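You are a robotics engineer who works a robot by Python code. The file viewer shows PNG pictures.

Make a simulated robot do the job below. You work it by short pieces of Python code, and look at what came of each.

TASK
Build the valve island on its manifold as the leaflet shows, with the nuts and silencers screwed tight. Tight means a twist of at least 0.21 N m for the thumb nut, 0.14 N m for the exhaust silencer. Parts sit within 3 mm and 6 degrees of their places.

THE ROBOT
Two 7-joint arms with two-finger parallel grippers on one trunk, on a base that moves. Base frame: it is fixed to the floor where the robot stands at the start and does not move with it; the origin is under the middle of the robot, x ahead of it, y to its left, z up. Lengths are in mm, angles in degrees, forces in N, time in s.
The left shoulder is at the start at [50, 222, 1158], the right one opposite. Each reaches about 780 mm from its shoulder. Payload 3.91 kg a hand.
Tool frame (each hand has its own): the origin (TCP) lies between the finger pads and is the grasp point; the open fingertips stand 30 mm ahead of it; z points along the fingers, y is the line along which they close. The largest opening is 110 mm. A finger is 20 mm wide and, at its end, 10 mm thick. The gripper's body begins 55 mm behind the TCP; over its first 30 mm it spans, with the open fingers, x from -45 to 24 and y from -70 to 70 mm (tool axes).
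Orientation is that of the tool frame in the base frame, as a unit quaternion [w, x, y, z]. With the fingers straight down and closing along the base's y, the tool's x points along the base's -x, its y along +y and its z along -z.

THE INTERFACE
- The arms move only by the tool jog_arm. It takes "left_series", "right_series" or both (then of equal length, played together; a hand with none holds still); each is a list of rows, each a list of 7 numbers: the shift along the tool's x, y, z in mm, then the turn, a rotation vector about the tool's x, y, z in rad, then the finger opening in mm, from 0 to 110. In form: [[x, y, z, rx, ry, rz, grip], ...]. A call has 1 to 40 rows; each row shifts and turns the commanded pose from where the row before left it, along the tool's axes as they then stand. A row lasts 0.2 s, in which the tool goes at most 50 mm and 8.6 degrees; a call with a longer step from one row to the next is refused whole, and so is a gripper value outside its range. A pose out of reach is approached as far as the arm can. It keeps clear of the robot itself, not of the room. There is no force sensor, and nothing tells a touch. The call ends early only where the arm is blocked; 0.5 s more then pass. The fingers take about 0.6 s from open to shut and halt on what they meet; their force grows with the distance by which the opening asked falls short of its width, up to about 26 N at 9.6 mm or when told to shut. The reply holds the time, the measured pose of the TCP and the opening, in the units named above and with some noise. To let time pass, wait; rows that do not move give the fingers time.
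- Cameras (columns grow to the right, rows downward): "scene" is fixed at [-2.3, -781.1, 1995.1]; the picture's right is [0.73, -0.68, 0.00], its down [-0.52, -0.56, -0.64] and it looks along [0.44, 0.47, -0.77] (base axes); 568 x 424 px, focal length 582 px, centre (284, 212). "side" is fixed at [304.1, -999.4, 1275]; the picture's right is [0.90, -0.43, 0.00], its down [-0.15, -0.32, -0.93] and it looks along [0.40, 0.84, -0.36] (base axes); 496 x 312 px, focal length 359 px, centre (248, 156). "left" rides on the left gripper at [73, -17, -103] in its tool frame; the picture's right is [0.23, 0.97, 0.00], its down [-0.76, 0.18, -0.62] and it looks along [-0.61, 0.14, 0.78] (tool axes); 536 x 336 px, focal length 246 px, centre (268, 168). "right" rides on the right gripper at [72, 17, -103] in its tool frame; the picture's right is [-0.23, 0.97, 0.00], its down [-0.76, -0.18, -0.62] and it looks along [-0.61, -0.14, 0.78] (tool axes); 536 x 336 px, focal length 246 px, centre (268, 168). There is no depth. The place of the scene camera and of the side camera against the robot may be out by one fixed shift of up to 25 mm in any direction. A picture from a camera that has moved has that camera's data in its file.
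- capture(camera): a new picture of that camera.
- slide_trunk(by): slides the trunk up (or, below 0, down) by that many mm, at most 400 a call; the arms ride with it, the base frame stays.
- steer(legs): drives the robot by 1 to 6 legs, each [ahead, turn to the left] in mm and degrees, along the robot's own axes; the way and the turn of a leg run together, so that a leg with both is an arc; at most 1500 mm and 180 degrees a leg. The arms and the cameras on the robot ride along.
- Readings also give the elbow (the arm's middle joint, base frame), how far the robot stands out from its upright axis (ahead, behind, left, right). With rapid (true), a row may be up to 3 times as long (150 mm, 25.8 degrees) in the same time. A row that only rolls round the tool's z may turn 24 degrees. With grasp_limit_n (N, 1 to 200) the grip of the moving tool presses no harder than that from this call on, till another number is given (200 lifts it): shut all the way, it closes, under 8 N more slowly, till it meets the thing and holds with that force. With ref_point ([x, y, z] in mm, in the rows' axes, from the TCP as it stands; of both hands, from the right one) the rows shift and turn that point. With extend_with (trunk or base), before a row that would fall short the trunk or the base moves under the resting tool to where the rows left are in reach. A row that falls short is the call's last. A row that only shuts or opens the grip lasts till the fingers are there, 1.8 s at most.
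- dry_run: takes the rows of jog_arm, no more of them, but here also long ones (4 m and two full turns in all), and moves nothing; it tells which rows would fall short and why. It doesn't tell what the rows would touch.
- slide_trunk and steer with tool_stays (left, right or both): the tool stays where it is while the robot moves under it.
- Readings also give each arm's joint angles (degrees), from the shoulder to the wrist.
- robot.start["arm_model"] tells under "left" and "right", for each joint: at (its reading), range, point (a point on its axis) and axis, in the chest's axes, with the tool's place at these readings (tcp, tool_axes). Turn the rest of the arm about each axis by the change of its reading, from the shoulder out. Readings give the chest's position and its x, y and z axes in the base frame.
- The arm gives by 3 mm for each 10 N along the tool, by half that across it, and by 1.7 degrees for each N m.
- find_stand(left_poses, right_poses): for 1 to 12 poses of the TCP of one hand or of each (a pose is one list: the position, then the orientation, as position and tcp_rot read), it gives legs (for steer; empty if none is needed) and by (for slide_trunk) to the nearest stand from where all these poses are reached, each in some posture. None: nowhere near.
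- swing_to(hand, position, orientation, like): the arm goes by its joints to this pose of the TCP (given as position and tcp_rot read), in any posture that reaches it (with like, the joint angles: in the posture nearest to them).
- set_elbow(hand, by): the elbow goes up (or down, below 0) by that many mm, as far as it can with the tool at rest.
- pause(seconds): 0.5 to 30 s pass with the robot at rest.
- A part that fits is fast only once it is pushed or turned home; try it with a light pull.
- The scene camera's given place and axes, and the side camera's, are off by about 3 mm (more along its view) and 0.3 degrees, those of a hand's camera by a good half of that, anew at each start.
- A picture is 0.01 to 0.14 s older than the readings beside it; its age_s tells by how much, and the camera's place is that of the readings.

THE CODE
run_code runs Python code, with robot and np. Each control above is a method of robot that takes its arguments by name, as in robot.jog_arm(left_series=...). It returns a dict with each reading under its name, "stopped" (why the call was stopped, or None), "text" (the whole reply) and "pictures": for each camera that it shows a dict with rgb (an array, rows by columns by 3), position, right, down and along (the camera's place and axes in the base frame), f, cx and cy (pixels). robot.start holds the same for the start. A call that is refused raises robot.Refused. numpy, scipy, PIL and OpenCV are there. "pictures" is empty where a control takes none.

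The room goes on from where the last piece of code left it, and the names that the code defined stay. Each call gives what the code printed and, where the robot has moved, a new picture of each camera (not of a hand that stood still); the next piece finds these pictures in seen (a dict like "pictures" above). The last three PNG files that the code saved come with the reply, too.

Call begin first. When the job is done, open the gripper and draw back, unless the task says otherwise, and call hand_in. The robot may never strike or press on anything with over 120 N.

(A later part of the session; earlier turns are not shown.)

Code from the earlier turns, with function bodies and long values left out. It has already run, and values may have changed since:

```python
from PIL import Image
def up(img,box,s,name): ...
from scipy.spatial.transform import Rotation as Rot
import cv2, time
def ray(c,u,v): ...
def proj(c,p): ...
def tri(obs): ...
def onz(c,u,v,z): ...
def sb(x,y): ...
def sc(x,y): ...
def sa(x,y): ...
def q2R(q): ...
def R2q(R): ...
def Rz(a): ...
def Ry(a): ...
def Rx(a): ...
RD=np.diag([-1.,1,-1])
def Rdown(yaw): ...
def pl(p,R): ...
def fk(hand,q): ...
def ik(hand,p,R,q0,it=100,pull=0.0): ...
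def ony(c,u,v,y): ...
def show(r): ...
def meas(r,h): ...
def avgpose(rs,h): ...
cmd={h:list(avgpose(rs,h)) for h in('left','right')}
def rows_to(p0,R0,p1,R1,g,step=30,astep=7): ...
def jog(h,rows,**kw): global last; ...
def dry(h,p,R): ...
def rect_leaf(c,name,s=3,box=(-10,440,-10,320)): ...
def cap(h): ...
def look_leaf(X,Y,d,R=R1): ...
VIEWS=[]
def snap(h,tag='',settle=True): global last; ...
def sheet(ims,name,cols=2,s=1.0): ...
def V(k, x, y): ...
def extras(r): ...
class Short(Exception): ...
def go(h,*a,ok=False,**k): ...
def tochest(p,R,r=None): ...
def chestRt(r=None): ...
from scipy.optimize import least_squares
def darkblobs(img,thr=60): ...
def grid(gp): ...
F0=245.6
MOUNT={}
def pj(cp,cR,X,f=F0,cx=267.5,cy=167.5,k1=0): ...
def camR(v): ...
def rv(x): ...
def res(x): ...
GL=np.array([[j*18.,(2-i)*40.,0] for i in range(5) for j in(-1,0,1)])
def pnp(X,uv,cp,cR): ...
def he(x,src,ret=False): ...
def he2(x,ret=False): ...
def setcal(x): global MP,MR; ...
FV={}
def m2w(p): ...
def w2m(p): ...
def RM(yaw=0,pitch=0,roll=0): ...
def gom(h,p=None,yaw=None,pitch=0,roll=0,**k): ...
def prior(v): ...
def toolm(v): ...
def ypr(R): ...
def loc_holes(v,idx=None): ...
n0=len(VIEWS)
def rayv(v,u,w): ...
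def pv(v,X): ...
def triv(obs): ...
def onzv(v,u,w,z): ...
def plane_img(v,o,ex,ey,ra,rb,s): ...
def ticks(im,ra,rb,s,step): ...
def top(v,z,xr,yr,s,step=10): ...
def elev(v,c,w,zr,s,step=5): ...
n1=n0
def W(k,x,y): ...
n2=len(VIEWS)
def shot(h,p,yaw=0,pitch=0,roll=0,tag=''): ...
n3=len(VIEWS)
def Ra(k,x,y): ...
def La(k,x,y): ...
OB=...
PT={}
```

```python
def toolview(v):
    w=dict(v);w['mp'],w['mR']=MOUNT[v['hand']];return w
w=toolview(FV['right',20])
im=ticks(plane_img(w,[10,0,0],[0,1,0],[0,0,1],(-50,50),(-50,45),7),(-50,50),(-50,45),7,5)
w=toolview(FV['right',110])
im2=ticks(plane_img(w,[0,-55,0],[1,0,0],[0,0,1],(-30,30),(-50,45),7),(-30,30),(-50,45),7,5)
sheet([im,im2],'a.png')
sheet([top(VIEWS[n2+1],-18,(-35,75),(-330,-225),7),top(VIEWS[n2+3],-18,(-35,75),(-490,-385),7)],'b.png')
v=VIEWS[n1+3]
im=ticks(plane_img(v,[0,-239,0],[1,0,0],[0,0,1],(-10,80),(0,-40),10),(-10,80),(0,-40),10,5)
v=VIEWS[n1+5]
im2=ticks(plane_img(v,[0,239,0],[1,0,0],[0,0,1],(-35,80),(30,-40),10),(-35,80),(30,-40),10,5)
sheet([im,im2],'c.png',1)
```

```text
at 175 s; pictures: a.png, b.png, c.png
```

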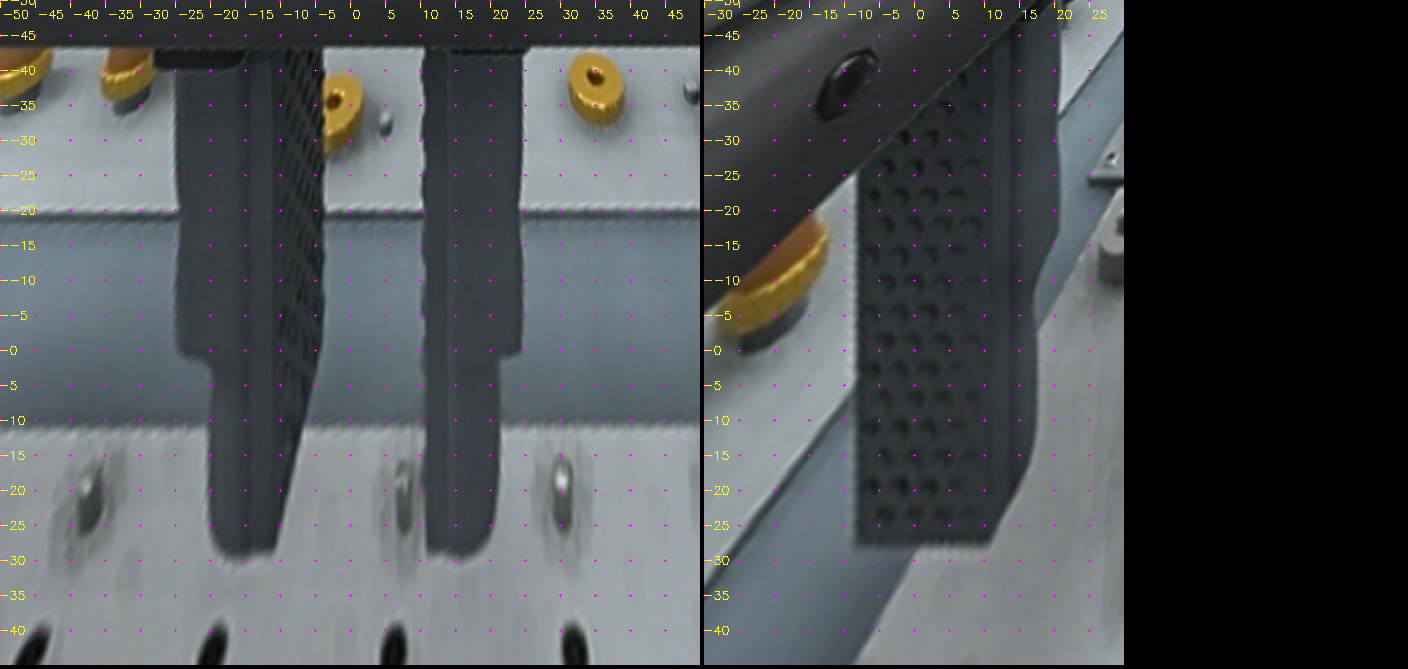

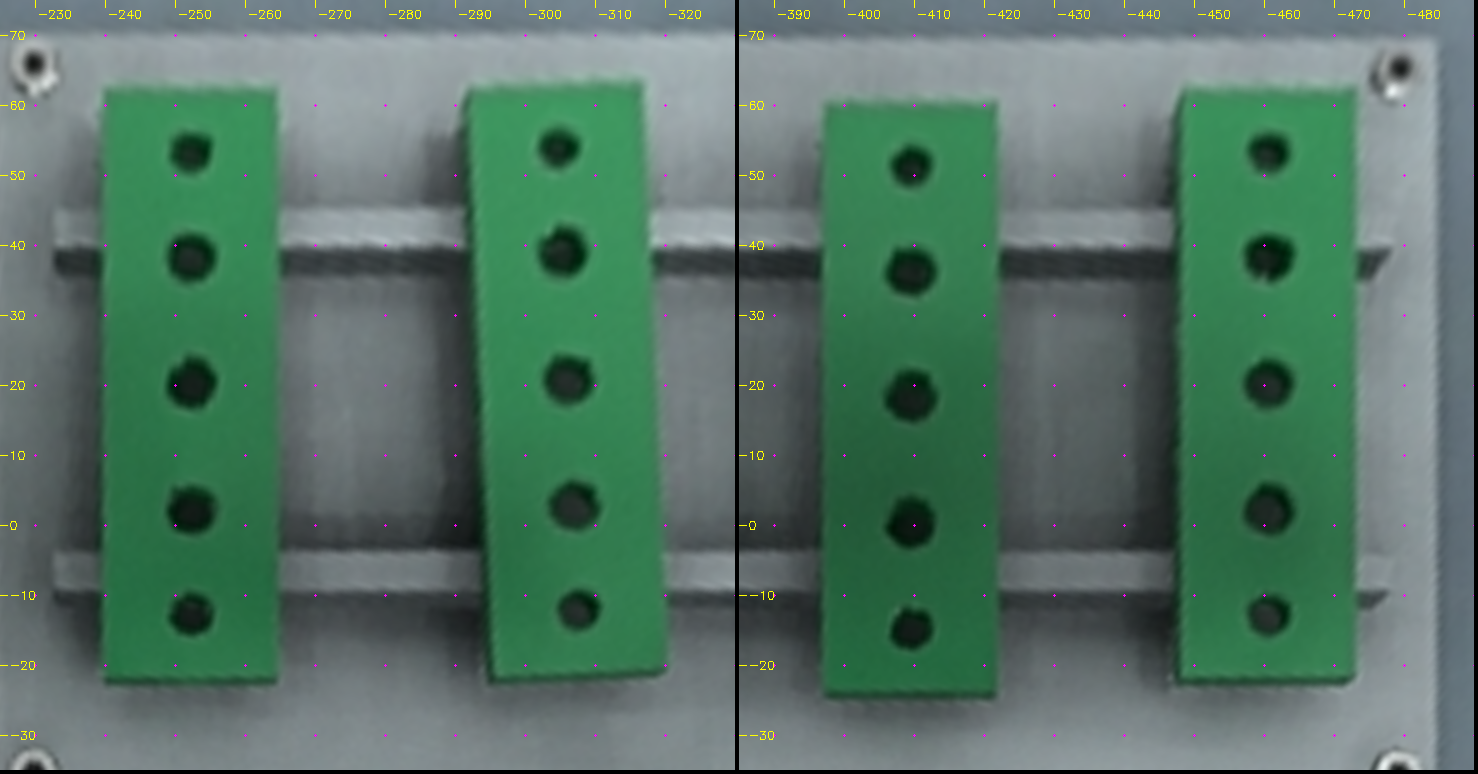

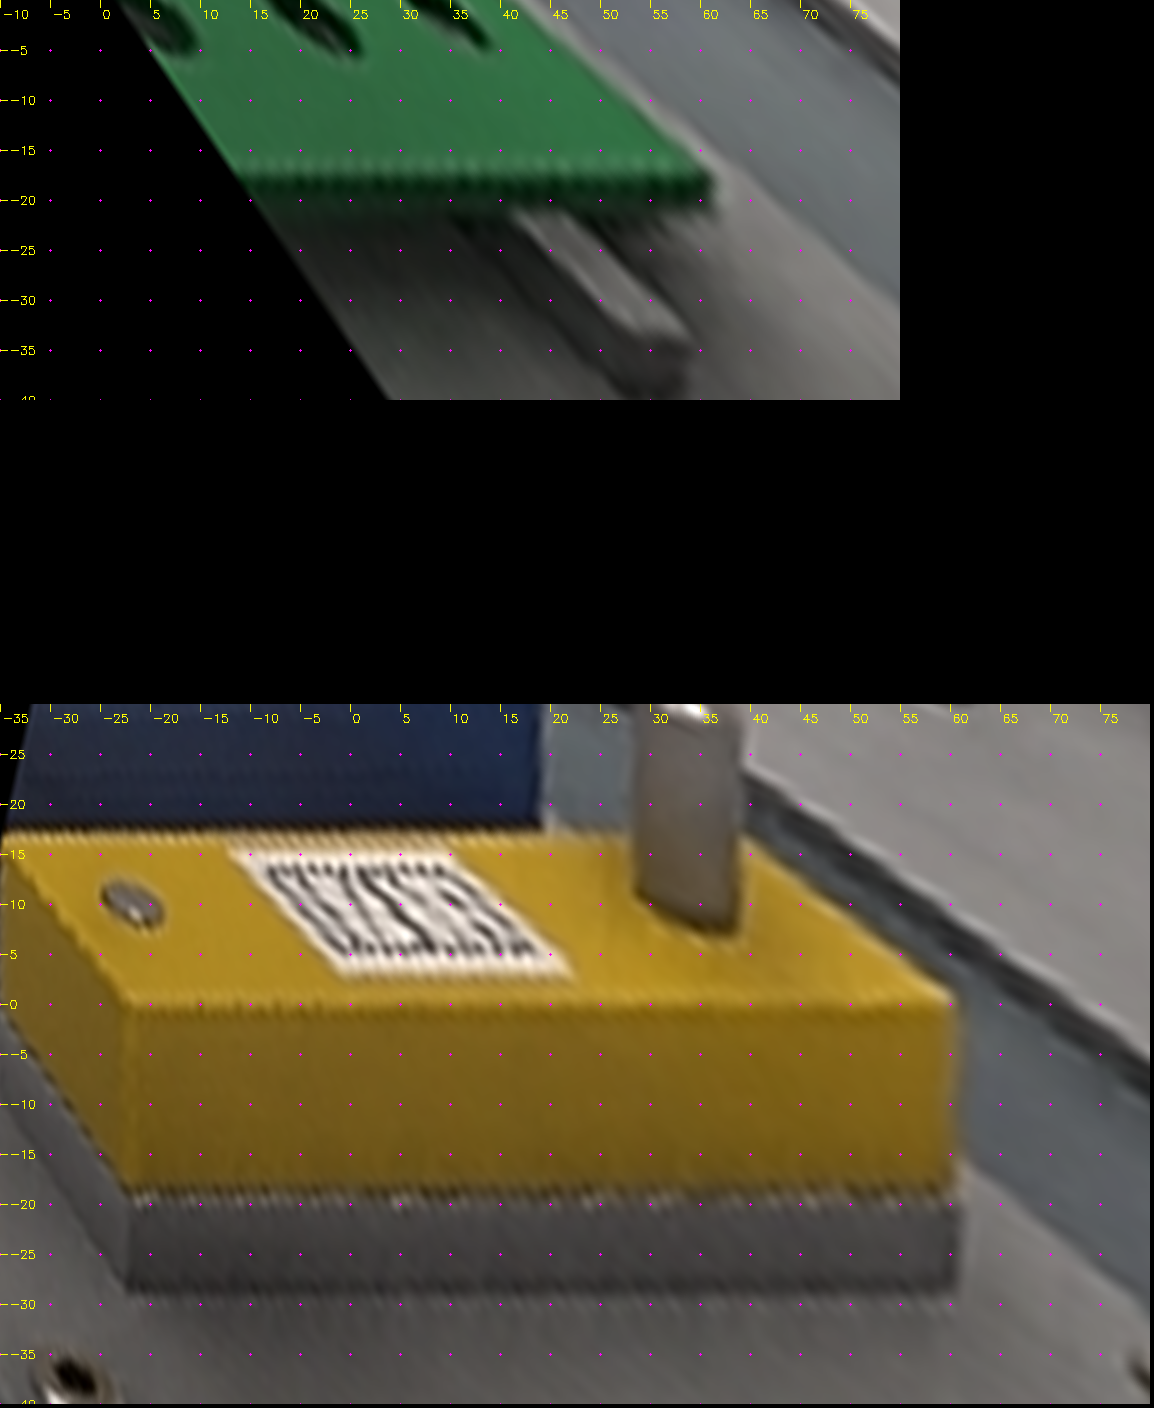

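```python
def gmask(v,g=None,extra=None,pad=3):
    # True where the gripper (or the held thing) covers the picture
    g=v['g'] if g is None else g;t,Rm=MOUNT[v['hand']];m=np.zeros((336,536),np.uint8)
    boxes=[]
    for s in(-1,1):
        boxes+=[((-10.5,10.5),(s*g/2,s*(g/2+11.5)),(-2,30.5)),((-10.5,11),(s*g/2,s*(g/2+16)),(-40,2)),((-12,14),(s*g/2,s*(g/2+20)),(-60,-36))]
    boxes.append(((-20,24.5),(-100,100),(-60,-54)))
    if extra: boxes+=extra
    for b in boxes:
        X=np.array([[x,y,z] for x in b[0] for y in b[1] for z in b[2]],float);uv=pj(t,Rm,X)
        cv2.fillConvexPoly(m,cv2.convexHull(np.round(uv).astype(np.int32)),1)
    uv=pj(t,Rm,np.array([[24.5,-100,-54],[24.5,100,-54]]));a=np.polyfit(uv[:,0],uv[:,1],1)
    yy,xx=np.mgrid[:336,:536];m[yy>np.polyval(a,xx)]=1
    m=cv2.dilate(m,np.ones((2*pad+1,2*pad+1),np.uint8));m[:1]=1;m[:,:1]=1;m[:,-1:]=1
    return m>0
def vis(v,X):
    if 'mask' not in v:v['mask']=gmask(v,extra=v.get('held'))
    X=np.atleast_2d(X)
    if ((X-v['mp'])@v['mR'][:,2]).min()<20:return False
    uv=np.round(pv(v,X)).astype(int)
    if uv.min()<0 or uv[:,0].max()>535 or uv[:,1].max()>335:return False
    return not v['mask'][uv[:,1],uv[:,0]].any()
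def patch(v,X,r,s=3):
    return plane_img(v,X,[1,0,0],[0,1,0],(-r,r+1e-6),(-r,r+1e-6),s).astype(np.float32)
def sq(X,r): return np.array(X)+np.array([[a,b,0] for a in(-r,0,r) for b in(-r,0,r)])
def nrm(x): return x/np.linalg.norm(x)
def peak(R):
    j,i=np.unravel_index(R.argmax(),R.shape)
    if i in(0,R.shape[1]-1) or j in(0,R.shape[0]-1):return None
    dx=0.5*(R[j,i-1]-R[j,i+1])/(R[j,i-1]-2*R[j,i]+R[j,i+1]);dy=0.5*(R[j-1,i]-R[j+1,i])/(R[j-1,i]-2*R[j,i]+R[j+1,i])
    return i+dx,j+dy,R[j,i]
def match(v,lm,sr=3,refs=None):
    X,r=lm['X'],lm['r']
    if not vis(v,sq(X,r)):return None
    d=nrm(X-v['mp'])
    cand=[(np.degrees(np.arccos(np.clip(nrm(X-w['mp'])@d,-1,1)))+(3 if w['hand']!=v['hand'] else 0),k) for k,w in enumerate(lm['refs']) if w is not v]
    if not cand:return None
    cand.sort();out=[]
    I=patch(v,X,r+sr).mean(2)
    for a,k in cand[:3]:
        if a>lm.get('amax',25) or a>cand[0][0]+6:break
        T=patch(lm['refs'][k],X,r).mean(2);pk=peak(cv2.matchTemplate(I,T,cv2.TM_CCOEFF_NORMED))
        if pk and pk[2]>0.75:out.append([pk[0]/3-sr,pk[1]/3-sr,pk[2]])
    if not out:return None
    o=np.mean(out,0)
    return pv(v,X+[o[0],o[1],0]),o
LM={}
def addlm(name,X,r,refs,**k):
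    X=np.array(X,float);LM[name]=dict(X=X,r=r,refs=[w for w in refs if w['loc'] and vis(w,sq(X,r))],**k)
def edge_obs(v,L,sr=3):
    # L: a (3), b (3), n (across), sign ; sub-pixel edge points
    a,b,n=np.array(L['a'],float),np.array(L['b'],float),np.array(L['n'],float);t=nrm(b-a);out=[]
    for s in np.arange(6,np.linalg.norm(b-a)-5,12):
        X=a+t*s
        if not vis(v,[X+i*t*5+j*n*3 for i in(-1,0,1) for j in(-1,1)]):continue
        P=plane_img(v,X,n,t,(-sr-1,sr+1+1e-6),(-5,5),4).astype(float)
        P=P.mean(0);d=np.linalg.norm(P[4:]-P[:-4],axis=1)*np.sign((P[4:]-P[:-4]).sum(1))*L['sign'];j=d.argmax()
        if j<2 or j>len(d)-3 or d[j]<25:continue
        lo=max(0,j-5);w=np.clip(d[lo:j+6]-0.5*d[j],0,None);jj=lo+(w*np.arange(len(w))).sum()/w.sum()
        off=(jj+2)/4-sr-1;out.append((X,off,pv(v,X+n*off)))
    return out
EDG={'near':dict(a=[-46,-188,0],b=[-46,188,0],n=[1,0,0],sign=1),'far':dict(a=[46,-188,0],b=[46,188,0],n=[1,0,0],sign=-1)}
MV=[v for v in VIEWS if v['loc']]
for k,L in EDG.items():
    for h in('left','right'):
        o=[x[1] for v in MV if v['hand']==h and v['mp'][0]<-50 for x in edge_obs(v,L)];print(k,h,len(o),np.percentile(o,[5,25,50,75,95]))
for k in['s_mnr','s_mfr','s_gnl','s_gfl','s_mnl','s_mfl','s_vnr','s_vfr','s_pnr','s_pnl']: addlm(k,PT[k],5,MV,amax=35)
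for k in['p1','p2','p4','p5','p6','p7']: addlm(k,PT[k],5,MV,amax=20)
for k,X,r in[('portNR',[-28,-168,12],11),('portFR',[28,-168,12],11),('portG',[-24,168,12],11),('plug',[27,167,15],9)]:addlm(k,X,r,MV,amax=15)
for i in range(5):addlm('fit%d'%i,[-54,80-40*i,-10],7,MV,amax=12)
for k,l in LM.items():
    o=[m[1] for v in MV for m in[match(v,l)] if m];o=np.array(o).reshape(-1,3)
    print(k,len(l['refs']),len(o),np.sqrt((o[:,:2]**2).mean(0)) if len(o) else '')
v=FV['right',40];im=v['rgb'].copy();m=gmask(v);im[m]=im[m]//2+np.array([80,0,0],np.uint8);Image.fromarray(im).save('a.png')
```

```text
near left 345 [-0.05  0.12  0.16  0.2   0.31]
near right 266 [-0.06  0.02  0.08  0.15  0.25]
far left 409 [-0.62 -0.47 -0.39 -0.3  -0.16]
far right 282 [-0.46 -0.38 -0.28 -0.19 -0.12]
s_mnr 14 13 [0.05 0.2 ]
s_mfr 24 16 [0.81 0.79]
s_gnl 15 15 [0.08 0.22]
s_gfl 20 19 [0.16 0.16]
s_mnl 18 17 [0.14 0.26]
s_mfl 25 12 [0.81 0.61]
s_vnr 17 15 [0.1  0.27]
s_vfr 21 16 [0.12 0.27]
s_pnr 12 12 [0.48 0.93]
s_pnl 12 11 [0.57 0.75]
p1 19 19 [0.45 0.21]
p2 19 18 [0.33 0.21]
p4 4 4 [1.01 0.79]
p5 5 5 [0.34 0.41]
p6 7 7 [0.44 0.58]
p7 8 8 [0.43 0.66]
portNR 16 14 [0.2  0.18]
portFR 22 18 [0.11 0.17]
portG 18 14 [0.13 0.21]
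plug 19 16 [0.28 0.31]
fit0 24 22 [0.18 0.12]
fit1 27 22 [0.25 0.14]
fit2 34 32 [0.33 0.13]
fit3 26 25 [0.28 0.18]
fit4 22 18 [0.13 0.15]
at 175 s; pictures: a.png
```

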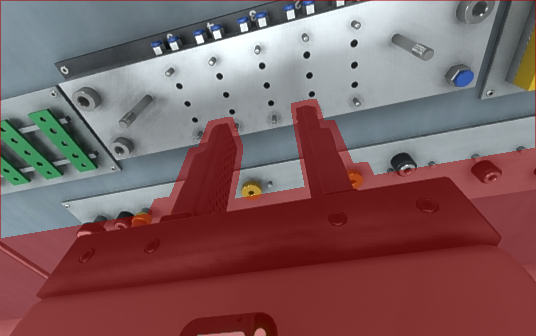

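```python
for k in['s_mfr','s_mfl','p4']:LM.pop(k)
EDG['near']['a'][0]=EDG['near']['b'][0]=-45.88;EDG['far']['a'][0]=EDG['far']['b'][0]=45.66
EDG['tray']=dict(a=[116,-340,-29.5],b=[116,360,-29.5],n=[1,0,0],sign=1)
o=[x[1] for v in MV if v['mp'][0]<0 for x in edge_obs(v,EDG['tray'])];print(len(o),np.percentile(o,[5,25,50,75,95]))
EDG.pop('tray')
HOLES=set(range(15))
def locate(v,holes=True,verbose=False):
    cp,cR=prior(v);v['mp'],v['mR']=cp,cR;v.pop('mask',None)
    B=darkblobs(v['rgb']) if holes and HOLES else np.zeros((0,3))
    for it in range(2):
        X=[];U=[];S=[];names=[]
        if len(B):
            for i in HOLES:
                if not vis(v,sq(GL[i],3)):continue
                d=np.linalg.norm(B[:,:2]-pv(v,GL[i]),axis=1);j=d.argmin()
                if d[j]<(5 if it==0 else 1.5):X.append(GL[i]);U.append(B[j,:2]);S.append(0.06);names.append('h%d'%i)
        for k,l in LM.items():
            m=match(v,l,4 if it==0 else 2)
            if m:X.append(l['X']);U.append(m[0]);S.append(l.get('sig',0.25));names.append(k)
        EX=[];EU=[];ET=[]
        for k,L in EDG.items():
            for x,off,uv in edge_obs(v,L,3 if it==0 else 2):EX.append(x);EU.append(uv);ET.append(nrm(np.array(L['b'],float)-L['a']))
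        X,U,S,EX,EU,ET=[np.array(a,float) for a in(X,U,S,EX,EU,ET)]
        def f(d):
            p=cp+d[:3];R=rv(d[3:]/200)@cR;out=[d[:3]/0.8,d[3:]/0.4]
            if len(X):out.append(((pj(p,R,X)-U)/S[:,None]).ravel())
            if len(EX):
                a=pj(p,R,EX);t=pj(p,R,EX+ET)-a;t/=np.linalg.norm(t,axis=1)[:,None]
                out.append(((EU-a)[:,0]*t[:,1]-(EU-a)[:,1]*t[:,0])/0.4)
            return np.concatenate(out)
        s=least_squares(f,np.zeros(6),loss='soft_l1',f_scale=1.5)
        s=least_squares(f,s.x,loss='cauchy',f_scale=2.5)
        v['mp']=cp+s.x[:3];v['mR']=rv(s.x[3:]/200)@cR
    v['nlm']=(len(X),len(EX));v['loc']=len(X)>=4
    if verbose:print('loc',v['nlm'],s.x,{n:float(np.round(np.linalg.norm(pv(v,x)-u),2)) for n,x,u in zip(names,X,U)})
    return v
def tip(v,z=30):
    p,R=toolm(v);return p+R@[0,0,z]
for v in MV:
    mp,mR=v['mp'].copy(),v['mR'].copy();t0=tip(v,toolm(v)[0][2])
    h=toolm(v)[0][2];locate(v,holes=False);print(v['hand'],v['nlm'],tip(v,h)-t0,np.degrees(Rot.from_matrix(v['mR']@mR.T).as_rotvec()));v['mp'],v['mR'],v['loc']=mp,mR,True
```

```text
1064 [-2.66 -1.74 -1.49 -1.36 -1.15]
left (6, 35) [-0.01 -0.1   0.2 ] [-0.06  0.04 -0.05]
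left (12, 42) [ 0.12 -0.14 -0.14] [ 0.06 -0.09  0.02]
left (12, 49) [ 0.11  0.12 -0.37] [0.11 0.02 0.02]
left (4, 36) [-0.1   0.01  0.15] [-0.09 -0.21 -0.03]
left (3, 34) [-0.21  0.35  0.73] [ 0.15  0.05 -0.03]
left (3, 32) [-0.08 -0.02  0.14] [-0.04 -0.05 -0.01]
left (0, 34) [-0.23  0.1   0.06] [-0.09  0.04  0.  ]
left (4, 49) [ 0.19 -0.14  0.36] [ 0.09  0.26 -0.03]
left (6, 39) [-0.08 -0.04 -0.01] [ 0.13 -0.06 -0.  ]
left (8, 47) [-0.15  0.08 -0.24] [-0.02 -0.19  0.02]
left (8, 38) [-0.19  0.1   0.07] [-0.1  -0.02 -0.03]
left (10, 44) [-0.13  0.07  0.11] [-0.06 -0.08 -0.04]
left (8, 43) [-0.12 -0.24  0.49] [ 0.02  0.05 -0.01]
left (11, 50) [-0.08 -0.03 -0.02] [-0.   -0.09 -0.02]
right (4, 37) [-0.01 -0.01 -0.18] [ 0.14 -0.1   0.03]
right (13, 41) [ 0.09 -0.02 -0.04] [-0.03  0.   -0.02]
right (11, 49) [ 0.11 -0.05 -0.09] [-0.03  0.04 -0.02]
right (4, 38) [ 0.04  0.07 -0.1 ] [ 0.02 -0.02 -0.01]
right (4, 32) [-0.14  0.02 -0.02] [ 0.01 -0.16 -0.  ]
right (3, 32) [-0.21  0.26 -0.18] [-0.24  0.03 -0.06]
right (3, 42) [0.33 0.25 0.8 ] [ 0.   -0.05 -0.05]
right (7, 40) [-0.17 -0.04 -0.05] [-0.09 -0.07 -0.04]
right (12, 51) [-0.15 -0.01 -0.13] [-0.02 -0.05  0.01]
right (7, 44) [-0.03  0.09  0.2 ] [ 0.07 -0.    0.02]
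right (9, 45) [-0.06 -0.07  0.34] [ 0.05  0.24 -0.02]
right (14, 51) [ 0.    0.05 -0.06] [-0.1  -0.12 -0.02]
right (13, 43) [ 0.02  0.01 -0.  ] [-0.01  0.09 -0.02]
right (13, 43) [0.02 0.   0.01] [0.01 0.01 0.  ]
right (12, 45) [ 0.03 -0.    0.  ] [ 0.02  0.05 -0.01]
right (12, 45) [0.03 0.   0.02] [-0.    0.08 -0.02]
right (11, 47) [ 0.04 -0.01 -0.02] [ 0.01  0.06 -0.01]
left (13, 39) [ 0.01 -0.03 -0.01] [ 0.07  0.1  -0.  ]
left (14, 42) [-0.02 -0.01  0.03] [0.01 0.08 0.02]
left (14, 42) [-0.02 -0.04  0.03] [ 0.    0.02 -0.01]
left (15, 42) [-0.02 -0.02  0.03] [-0.    0.08  0.01]
left (14, 45) [-0.03 -0.03  0.03] [-0.01  0.07 -0.  ]
left (6, 38) [ 0.03 -0.05  0.01] [-0.   -0.01 -0.01]
left (4, 31) [-0.11  0.03  0.34] [ 0.02  0.05 -0.  ]
left (9, 45) [-0.14 -0.16  0.2 ] [-0.08 -0.08 -0.03]
left (7, 35) [ 0.01 -0.07  0.13] [-0.02  0.13 -0.02]
left (6, 32) [0.09 0.11 0.13] [0.02 0.06 0.02]
left (5, 31) [ 0.28 -0.31 -0.05] [0.01 0.01 0.03]
right (3, 20) [-0.07  0.23 -0.03] [-0.01 -0.07 -0.03]
at 175 s; pictures: none, as the robot has not moved
```

```python
GH=np.array([[x,0,0] for x in(-33.,-18,0,18,33)]);GHR=[3,3.5,3.5,3.5,3]
def hole_c(v,X,R,r,sr=3,chan=None,s=4):
    # centre of a dark (non-green) disc of radius r in the plane (X,R)
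    P=plane_img(v,X,R[:,0],R[:,1],(-r-sr-2,r+sr+2+1e-6),(-r-sr-2,r+sr+2+1e-6),s).astype(np.float32)
    I=P[...,1] if chan is None else chan(P)
    n=int((r+2)*s);yy,xx=np.mgrid[-n:n+1,-n:n+1];T=np.clip((np.hypot(xx,yy)/s-r)/0.8+0.5,0,1).astype(np.float32)
    pk=peak(cv2.matchTemplate(I,T,cv2.TM_CCOEFF_NORMED))
    if pk is None or pk[2]<0.7:return None
    return pv(v,X+R[:,0]*((pk[0]+n)/s-r-sr-2)+R[:,1]*((pk[1]+n)/s-r-sr-2))
def green(P): return P[...,1]-0.5*(P[...,0]+P[...,2])
def fit_gasket(v,p0,yaw0=0,sig=(3,3,0.3,3,0.01),sr=4,R0=np.eye(3),verbose=True):
    x=np.zeros(5);p0=np.array(p0,float)
    def pose(x):return p0+x[:3],R0@Rz(yaw0+x[3])@Ry(x[4])
    for it in range(3):
        p,R=pose(x);idx=[];U=[]
        for i in range(5):
            X=p+R@GH[i]
            if not vis(v,sq(X,2.5)):continue
            u=hole_c(v,X,R,GHR[i],sr if it==0 else 1.5,chan=lambda P:green(P)+0.5*P[...,1])
            if u is not None:idx.append(i);U.append(u)
        if not idx:return None
        def f(x):
            p,R=pose(x);return np.r_[((pv(v,p+GH[idx]@R.T)-U)/0.12).ravel(),x/np.array(sig)]
        s=least_squares(f,x,loss='soft_l1');x=s.x
    p,R=pose(x)
    if verbose:print('gasket',idx,p,'yaw',round(yaw0+x[3],2),'pitch',round(x[4],2),'res',np.round(np.abs(s.fun[:-5]).max()*0.12,2))
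    return p,yaw0+x[3],x[4]
GY=[-252,-306,-357,-409.5,-460.5]
for k in(0,1,2,3):
    for y in GY:
        fit_gasket(VIEWS[n2+k],[20,y,-18],sig=(3,3,3,3,0.01))
    print()
```

```text
gasket [0, 1, 2, 3, 4] [  20.   -252.35  -18.73] yaw 0.05 pitch -0.0 res 0.06
gasket [0, 1, 2] [  20.53 -306.07  -18.41] yaw 2.7 pitch 0.0 res 0.05
gasket [0, 1, 2, 3, 4] [  20.16 -356.58  -18.75] yaw -0.01 pitch -0.0 res 0.05
gasket [0, 1, 2, 3, 4] [  17.88 -408.99  -18.24] yaw 0.02 pitch -0.0 res 0.11
gasket [1, 2, 3, 4] [  19.68 -459.45  -17.63] yaw 0.01 pitch -0.0 res 0.09

gasket [0, 1, 2, 3, 4] [  20.29 -252.29  -18.22] yaw 0.12 pitch -0.0 res 0.14
gasket [0, 1, 2, 3, 4] [  20.75 -306.13  -17.95] yaw 2.49 pitch -0.0 res 0.12
gasket [0] [  20.15 -356.59  -18.19] yaw -0.24 pitch -0.0 res 0.0
gasket [0, 1, 2] [  17.88 -408.92  -17.66] yaw -0.33 pitch -0.0 res 0.05
gasket [0, 1, 2, 3, 4] [  19.85 -459.86  -17.57] yaw -0.14 pitch -0.0 res 0.07

gasket [0, 1] [  19.53 -251.72  -18.19] yaw -0.12 pitch 0.0 res 0.0
gasket [0, 1, 2, 3, 4] [  20.27 -305.31  -18.44] yaw 2.67 pitch -0.0 res 0.13
gasket [0, 1, 2, 3, 4] [  19.57 -355.55  -18.35] yaw 0.16 pitch -0.0 res 0.24
gasket [0, 1, 2, 3, 4] [  17.67 -408.38  -18.62] yaw 0.11 pitch 0.0 res 0.06
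gasket [0] [  19.67 -459.75  -18.65] yaw -0.42 pitch -0.0 res 0.0

gasket [0, 1, 2, 3, 4] [  20.25 -252.73  -17.76] yaw 0.17 pitch 0.0 res 0.06
gasket [0, 1] [  20.88 -306.69  -17.99] yaw 2.18 pitch -0.0 res 0.01
gasket [0, 4] [  20.39 -356.65  -18.19] yaw 0.1 pitch 0.0 res 0.0
gasket [0, 1, 2, 3, 4] [  18.31 -409.56  -18.26] yaw 0.01 pitch 0.0 res 0.09
gasket [0, 1, 2, 3, 4] [  20.23 -460.68  -18.19] yaw 0.04 pitch -0.0 res 0.09
at 175 s; pictures: none, as the robot has not moved
```

```python
def look(h,tag='',held=None,verbose=False):
    v=snap(h,tag);v['held']=held if held is not None else HELD.get(h);locate(v,verbose=verbose);return v
HELD={}
def nudge(h,d=(0,0,0),dyaw=0,dR=None,about=None,**k):
    # shift (manifold axes) and turn of the commanded pose
    p,R=cmd[h];D=MR@(Rz(dyaw) if dR is None else dR)@MR.T
    p2=p+MR@np.array(d,float)
    if about is not None:
        a=R@np.array(about,float);p2=p2+a-D@a
    k.setdefault('quiet',True)
    return go(h,p2,D@R,**k)
def align(h,v,p,yaw,pitch=0,roll=0,**k):
    pt,Rt=toolm(v);D=Rz(yaw)@Rx(roll)@Ry(pitch)@RD@Rt.T
    return nudge(h,np.array(p)-pt,dR=D,**k)
def zoom(v,name='a.png',box=(130,20,410,220),s=4): up(v['rgb'],box,s,name)
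def gasket_approach(y,xo=3):
    gom('right',[23,y,90],0,g=40,quiet=True)
    gom('right',[23,y,30],0,quiet=True)
    v=look('right');gp,gy,_=fit_gasket(v,[20,y,-18],sig=(3,3,1,3,0.01),sr=5)
    tgt=gp+Rz(gy)@[xo,0,0]
    align('right',v,tgt+[0,0,36],gy)
    v=look('right');gp,gy,_=fit_gasket(v,gp,gy,sig=(3,3,1,3,0.01))
    tgt=gp+Rz(gy)@[xo,0,0];print('hover err',toolm(v)[0]-tgt-[0,0,36],ypr(toolm(v)[1])-[gy,0,0])
    align('right',v,tgt+[0,0,26],gy,step=6)
    v=look('right');gp,gy,_=fit_gasket(v,gp,gy,sig=(3,3,1,3,0.01))
    pt,Rt=toolm(v);print('in tool',Rt.T@(gp-pt),ypr(Rt)-[gy,0,0])
    return v
v=gasket_approach(-252);zoom(v)
```

```text
gasket [0, 1, 2, 3, 4] [  20.38 -251.75  -18.82] yaw 0.03 pitch -0.0 res 0.19
gasket [0, 1, 2, 3, 4] [  19.8  -251.75  -18.44] yaw 0.0 pitch -0.0 res 0.19
hover err [-0.28  0.23 -0.29] [0.13 0.2  0.03]
gasket [0, 1, 2, 3, 4] [  19.81 -252.16  -18.35] yaw 0.11 pitch -0.0 res 0.23
in tool [ 2.61 -1.52 26.45] [ 0.13 -0.12 -0.21]
at 180 s; pictures: scene, right, side, a.png
```

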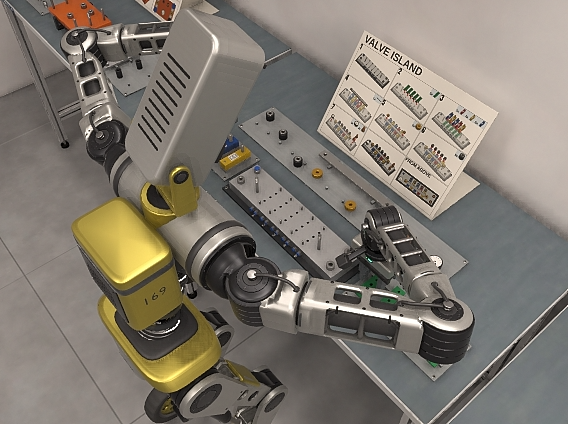

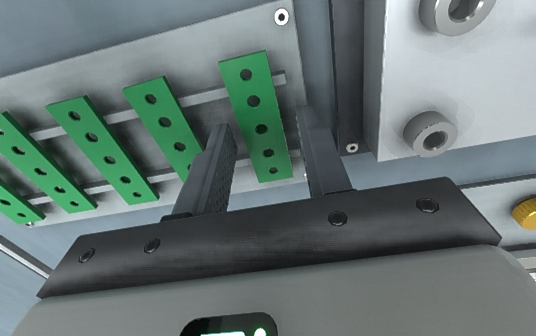

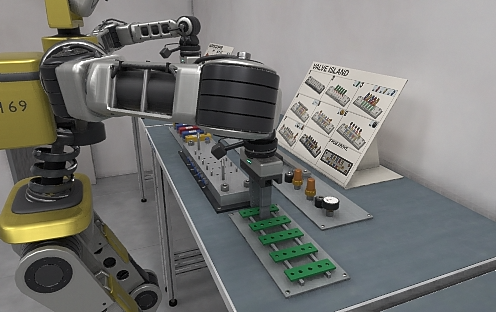

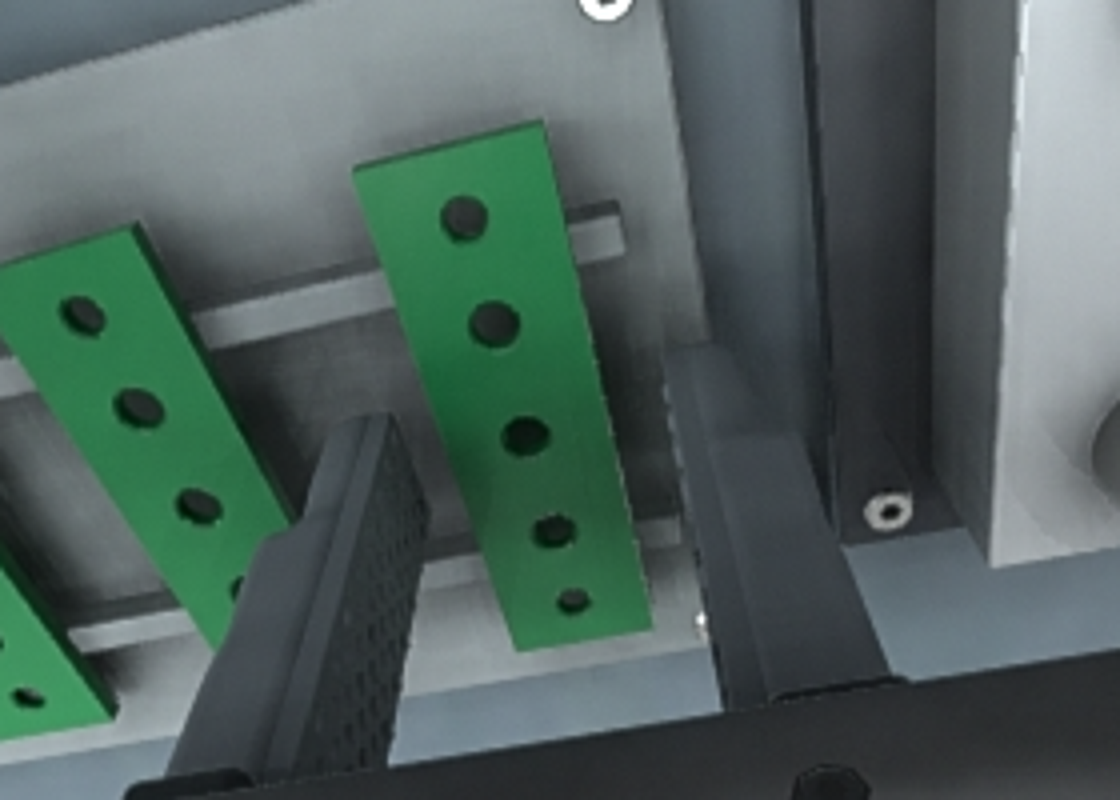

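```python
def intool(v,p,yaw,pitch=0):
    pt,Rt=toolm(v);return Rt.T@(p-pt),Rt.T@Rz(yaw)@Ry(pitch)
for it in range(2):
    gp,gy,_=fit_gasket(v,[20,-252,-18.3],0,sig=(3,3,1,3,0.01))
    align('right',v,gp+Rz(gy)@[3,0,26],gy);v=look('right')
    gp,gy,_=fit_gasket(v,gp,gy,sig=(3,3,1,3,0.01));print(intool(v,gp,gy)[0],ypr(toolm(v)[1]))
r=go('right',g=0,grasp_limit_n=20);v=look('right');print(v['g'])
gp,gy,gpi=fit_gasket(v,gp,gy,sig=(3,3,1,3,1));print(intool(v,gp,gy)[0])
nudge('right',[0,0,25],step=8);v=look('right')
pt,Rt=toolm(v);gp,gy,gpi=fit_gasket(v,pt+Rt@[3,0,26],ypr(Rt)[0],sig=(3,3,1,3,1));print(intool(v,gp,gy)[0],v['g'])
zoom(v)
```

```text
gasket [0, 1, 2, 3, 4] [  19.81 -252.16  -18.34] yaw 0.1 pitch -0.0 res 0.23
gasket [0, 1, 2, 3, 4] [  20.14 -252.15  -18.62] yaw 0.01 pitch 0.0 res 0.15
[ 3.46  0.57 25.52] [0.16 0.12 0.16]
gasket [0, 1, 2, 3, 4] [  20.14 -252.15  -18.62] yaw 0.01 pitch 0.0 res 0.15
gasket [0, 1, 2, 3, 4] [  20.38 -251.52  -19.05] yaw 0.03 pitch -0.0 res 0.12
[ 2.65 -0.22 26.68] [-0.31 -0.17 -0.27]
right at [ 614.3 -393.7  902.7] err [-1.7  1.5 -1.5] rot err [-0.17 -0.09 -0.29] grip 24.0 q [96.2, 58.7, -111.8, 122.0, -96.4, 74.8, -115.0]
24.0
gasket [0, 1, 2, 3, 4] [  19.97 -251.91  -18.28] yaw -0.08 pitch -0.06 res 0.11
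[ 2.57 -0.25 26.53]
gasket [0, 1, 2, 4] [  20.41 -251.83    7.58] yaw -0.19 pitch 0.56 res 0.34
[ 2.96 -0.19 25.57] 24.0
at 185 s; pictures: scene, right, side, a.png
```

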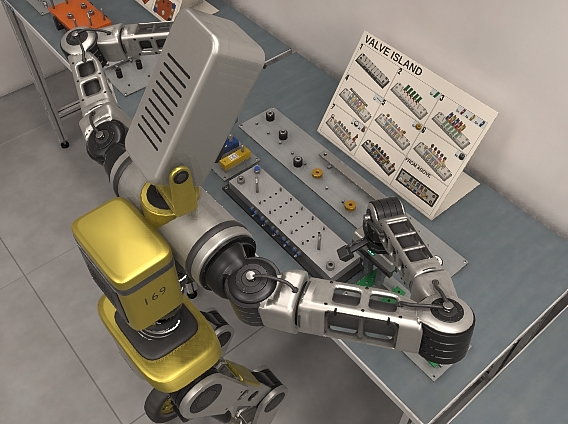

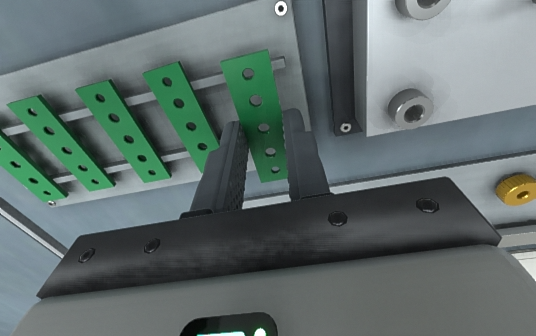

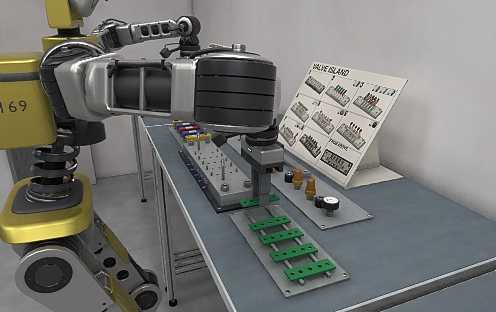

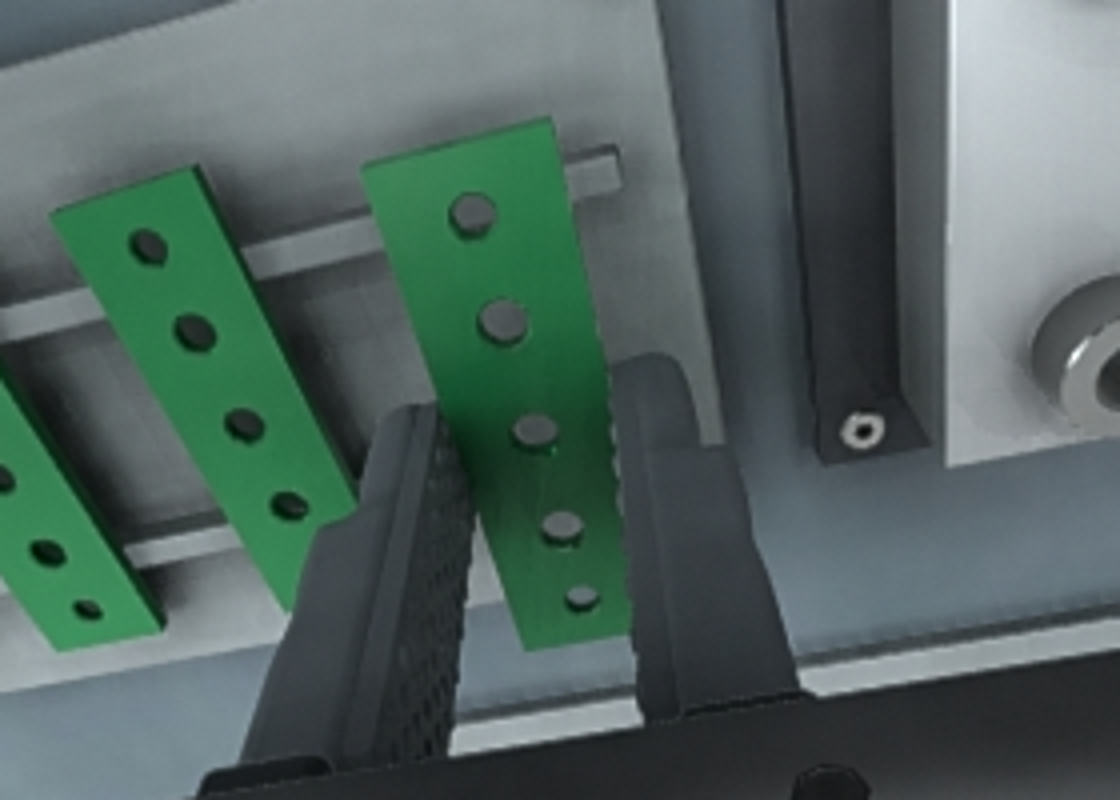

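```python
HELD['right']=[((-40,46),(-13,13),(25,31))]
gom('right',[23,-252,105],0,quiet=True)
gom('right',[3,0,105],0,quiet=True)
gom('right',[3,0,65],0,quiet=True)
def cmdm(h): return w2m(cmd[h][0]),MR.T@cmd[h][1]
def rep(v,s=''):
    pt,Rt=toolm(v);print(s,'tip',tip(v),'tip-cmd',tip(v)-w2m(v['cp']+v['cR']@[0,0,30]),'ypr',ypr(Rt),'read-true',w2m(v['p'])-pt,v['nlm'],np.array(v['q']),v['chest'])
v=look('right');rep(v)
v=look('right');rep(v,'again')
for d in[(0,0,0),(0,0,0),(0.5,0,0),(0.5,0,0),(0,0.5,0),(0,0.5,0),(0,-1,0),(-1,0,0),(0,0,-3),(0,0,-3),(0,0,-3),(0,0,-3),(0,0,12),(0,0,-12)]:
    nudge('right',d);v=look('right');rep(v,str(d))
```

```text
tip [ 2.91  0.3  34.95] tip-cmd [-0.09  0.3  -0.05] ypr [-0.29  0.07 -0.03] read-true [ 0.21 -0.03  0.82] (15, 40) [ 100.6   11.2 -101.6  106.1  -82.5   78.   -85.6] [262.2, -149.8, 1157.1]
again tip [ 3.03  0.28 35.05] tip-cmd [0.03 0.28 0.05] ypr [-0.3   0.08  0.  ] read-true [ 0.16 -0.    0.81] (15, 40) [ 100.6   11.2 -101.6  106.1  -82.5   78.   -85.6] [262.2, -149.8, 1157.1]
(0, 0, 0) tip [ 3.01  0.3  35.02] tip-cmd [0.01 0.3  0.02] ypr [-0.3   0.07  0.02] read-true [ 0.18 -0.03  0.85] (15, 40) [ 100.6   11.2 -101.6  106.1  -82.5   78.   -85.6] [262.2, -149.8, 1157.1]
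(0, 0, 0) tip [ 2.99  0.31 35.  ] tip-cmd [-0.01  0.31  0.  ] ypr [-0.3   0.07  0.02] read-true [ 0.19 -0.04  0.86] (15, 40) [ 100.6   11.2 -101.6  106.1  -82.5   78.   -85.6] [262.2, -149.8, 1157.1]
(0.5, 0, 0) tip [ 2.99  0.32 35.02] tip-cmd [-0.51  0.32  0.02] ypr [-0.3   0.07  0.01] read-true [ 0.2  -0.05  0.85] (15, 40) [ 100.6   11.2 -101.6  106.1  -82.5   78.   -85.6] [262.2, -149.8, 1157.1]
(0.5, 0, 0) tip [ 4.37  0.39 34.92] tip-cmd [ 0.37  0.39 -0.08] ypr [-0.31  0.08 -0.  ] read-true [0.6  0.49 1.14] (15, 39) [ 100.5   11.2 -101.6  105.8  -82.5   78.   -85.8] [262.2, -149.8, 1157.1]
(0, 0.5, 0) tip [ 4.16  1.83 34.88] tip-cmd [ 0.16  1.33 -0.12] ypr [-0.29  0.1  -0.02] read-true [-0.43 -0.31 -0.12] (15, 40) [ 100.5   10.9 -101.6  105.6  -82.5   78.1  -85.8] [262.2, -149.8, 1157.1]
(0, 0.5, 0) tip [ 4.22  1.79 34.94] tip-cmd [ 0.22  0.79 -0.06] ypr [-0.29  0.11 -0.02] read-true [-0.48 -0.37 -0.18] (15, 40) [ 100.5   10.9 -101.6  105.6  -82.5   78.1  -85.8] [262.2, -149.8, 1157.1]
(0, -1, 0) tip [ 3.66  1.   34.89] tip-cmd [-0.34  1.   -0.11] ypr [-0.3   0.09 -0.01] read-true [-0.59 -0.23  0.17] (15, 40) [ 100.5   11.1 -101.6  105.9  -82.5   78.   -85.7] [262.2, -149.8, 1157.1]
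(-1, 0, 0) tip [ 3.04  0.29 33.8 ] tip-cmd [ 0.04  0.29 -1.2 ] ypr [-0.29  0.08 -0.02] read-true [ 0.39 -0.4  -0.24] (15, 40) [ 100.5   11.2 -101.7  106.1  -82.7   77.9  -85.5] [262.2, -149.8, 1157.1]
(0, 0, -3) tip [ 3.19  0.56 31.03] tip-cmd [ 0.19  0.56 -0.97] ypr [-0.3   0.1  -0.01] read-true [0.29 0.04 0.14] (15, 40) [ 100.2   11.1 -101.9  106.   -83.    77.7  -85.5] [262.2, -149.8, 1157.1]
(0, 0, -3) tip [ 3.14  0.6  28.01] tip-cmd [ 0.14  0.6  -0.99] ypr [-0.29  0.1  -0.01] read-true [-0.19  0.47 -0.45] (15, 39) [  99.8   11.  -102.2  106.   -83.4   77.4  -85.4] [262.2, -149.8, 1157.1]
(0, 0, -3) tip [ 3.22  0.62 25.47] tip-cmd [ 0.22  0.62 -0.53] ypr [-0.3   0.09 -0.03] read-true [-0.82 -0.09 -1.2 ] (15, 38) [  99.6   11.  -102.4  106.   -83.7   77.2  -85.4] [262.2, -149.8, 1157.1]
(0, 0, -3) tip [ 3.18  0.64 22.44] tip-cmd [ 0.18  0.64 -0.56] ypr [-0.29  0.1  -0.01] read-true [-0.64 -0.9   0.43] (15, 38) [  99.3   10.9 -102.7  105.9  -84.1   77.   -85.3] [262.2, -149.8, 1157.1]
(0, 0, 12) tip [ 3.85  1.43 34.13] tip-cmd [ 0.85  1.43 -0.87] ypr [-0.31  0.06 -0.01] read-true [-1.11 -0.09 -0.46] (15, 40) [ 100.3   11.  -101.5  105.8  -82.7   78.1  -85.7] [262.2, -149.8, 1157.1]
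(0, 0, -12) tip [ 3.05  0.61 22.86] tip-cmd [ 0.05  0.61 -0.14] ypr [-0.3   0.09  0.  ] read-true [-0.11 -1.14  0.3 ] (15, 38) [  99.2   11.  -102.6  106.   -84.1   77.1  -85.3] [262.2, -149.7, 1157.1]
at 204 s; pictures: scene, right, side
```

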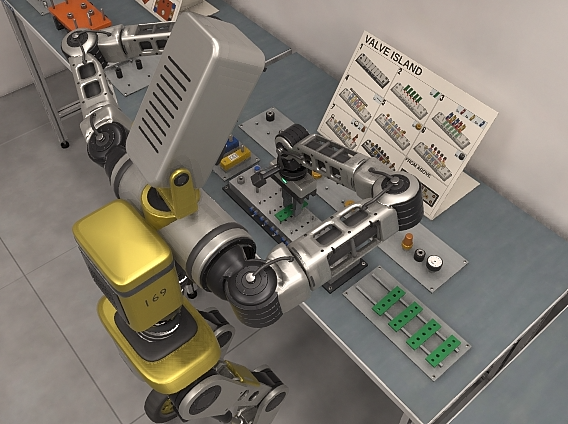

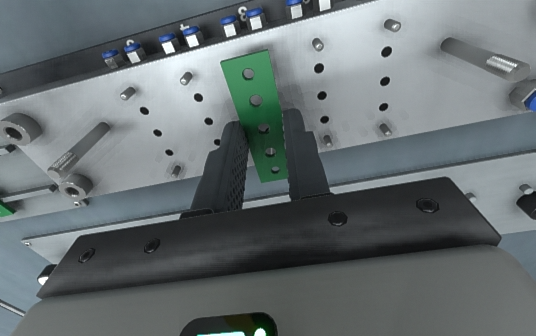

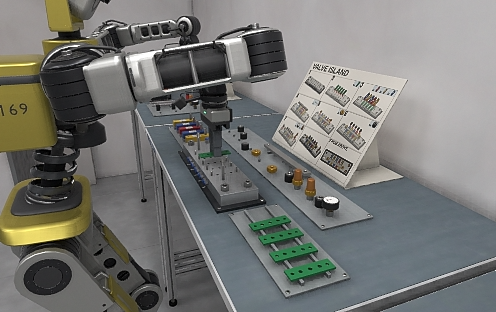

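```python
def gasket_inhand(v,p0,yaw0=0,pit0=0,sig=(1,1,0.3,1,0.4)):
    # pose of the gasket's top in the tool frame, as (pos, yaw, pitch) about axes RD
    w=toolview(v);w['mask']=gmask(v,pad=0);x=np.zeros(5);p0=np.array(p0,float)
    def pose(x):return p0+x[:3],RD@Rz(yaw0+x[3])@Ry(pit0+x[4])
    for it in range(3):
        p,R=pose(x);idx=[];U=[]
        for i in range(5):
            X=p+R@GH[i]
            u=hole_c(w,X,R,GHR[i],3 if it==0 else 1.5,chan=green)
            if u is not None:idx.append(i);U.append(u)
        def f(x):
            p,R=pose(x);return np.r_[((pv(w,p+GH[idx]@R.T)-U)/0.15).ravel(),x/np.array(sig)]
        s=least_squares(f,x,loss='soft_l1');x=s.x
    p,R=pose(x);print('in hand',idx,p,'yaw %.2f pitch %.2f res %.2f'%(yaw0+x[3],pit0+x[4],np.abs(s.fun[:-5]).max()*0.15))
    return p,R
for w in VIEWS[-19:-14]+VIEWS[-3:]: gasket_inhand(w,[2.57,-0.25,26.5])
```

```text
in hand [0, 1, 2, 3, 4] [ 2.76 -0.19 26.71] yaw 0.31 pitch 0.55 res 0.51
in hand [0, 1, 2, 3, 4] [ 2.7  -0.22 26.55] yaw 0.09 pitch 0.44 res 0.34
in hand [0, 1, 2, 3, 4] [ 2.74 -0.15 26.73] yaw 0.16 pitch 0.33 res 0.45
in hand [0, 1, 2, 3, 4] [ 2.72 -0.22 26.54] yaw 0.01 pitch 0.34 res 0.69
in hand [0, 1, 2, 3, 4] [ 2.71 -0.24 26.51] yaw -0.01 pitch 0.20 res 0.67
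in hand [0, 1, 2, 3, 4] [ 2.65 -0.18 26.52] yaw 0.09 pitch 0.28 res 0.56
in hand [0, 1, 2, 3, 4] [ 2.71 -0.27 26.51] yaw -0.02 pitch 0.20 res 0.77
in hand [0, 1, 2, 3, 4] [ 2.65 -0.19 26.52] yaw 0.04 pitch 0.24 res 0.68
at 204 s; pictures: none, as the robot has not moved
```

```python
def circ(c,r,R=np.eye(3),n=32):
    a=np.linspace(0,2*np.pi,n+1);return np.array(c)+np.c_[np.cos(a)*r,np.sin(a)*r,0*a]@R.T
def rect(c,lx,ly,R=np.eye(3)):
    return np.array(c)+np.array([[-lx,-ly,0],[lx,-ly,0],[lx,ly,0],[-lx,ly,0],[-lx,-ly,0]])/2@R.T
def overlay(v,curves,box=(170,20,370,210),s=6,name=None,col=(255,0,255)):
    im=cv2.resize(v['rgb'][box[1]:box[3],box[0]:box[2]],None,fx=s,fy=s,interpolation=cv2.INTER_CUBIC)
    for c in curves:
        uv=(pv(v,c)-[box[0],box[1]]+0.5)*s-0.5
        cv2.polylines(im,[np.round(uv*16).astype(np.int32)],False,col,1,cv2.LINE_AA,4)
    if name:Image.fromarray(im).save(name)
    return im
def partpose(v,ih):
    pt,Rt=toolm(v);return pt+Rt@ih[0],Rt@ih[1]
def eul(R): return Rot.from_matrix(R).as_euler('ZXY',degrees=True)
def servo_down(h,ih,tgt,zs,Rt=np.eye(3),v=None,gain=0.85,verbose=True,rot=True,step=5):
    # steps the held part's reference point down through the heights zs, steering it over tgt
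    v=v or look(h)
    for z in zs:
        p,R=partpose(v,ih);d=np.array([tgt[0]-p[0],tgt[1]-p[1],z-p[2]]);d[:2]*=gain
        D=rv(Rot.from_matrix(Rt@R.T).as_rotvec()*gain) if rot else np.eye(3)
        nudge(h,d,dR=D,about=ih[0],step=step);v=look(h);p,R=partpose(v,ih)
        if verbose:print('z',z,'err',p-[tgt[0],tgt[1],z],eul(R@Rt.T),v['nlm'])
    return v
IH=(np.array([2.62,-0.23,26.5]),RD@Rz(0.05)@Ry(0.1))
nudge('right',[0,0,14])
v=servo_down('right',IH,[0,0],[34,29,24,20,17])
def gcurves(p,R): return [rect(p,84,24.6,R)]+[circ(p+R@GH[i],GHR[i],R) for i in range(5)]
def pins(y,z=10.5): return [circ([x,y,z],2.5) for x in(-33,33)]
overlay(v,gcurves(*partpose(v,IH))+pins(40)+pins(-40),name='a.png');
```

```text
z 34 err [-0.02  0.53  1.07] [0.24 0.08 0.1 ] (15, 40)
z 29 err [-0.21 -0.67 -0.34] [-0.27  0.09  0.11] (15, 38)
z 24 err [0.29 0.17 0.56] [ 0.26 -0.22 -0.31] (15, 38)
z 20 err [-0.33 -0.66  0.53] [-0.24  0.1   0.1 ] (16, 38)
z 17 err [-0.19  0.35 -0.27] [0.26 0.1  0.11] (16, 35)
at 210 s; pictures: scene, right, side, a.png
```

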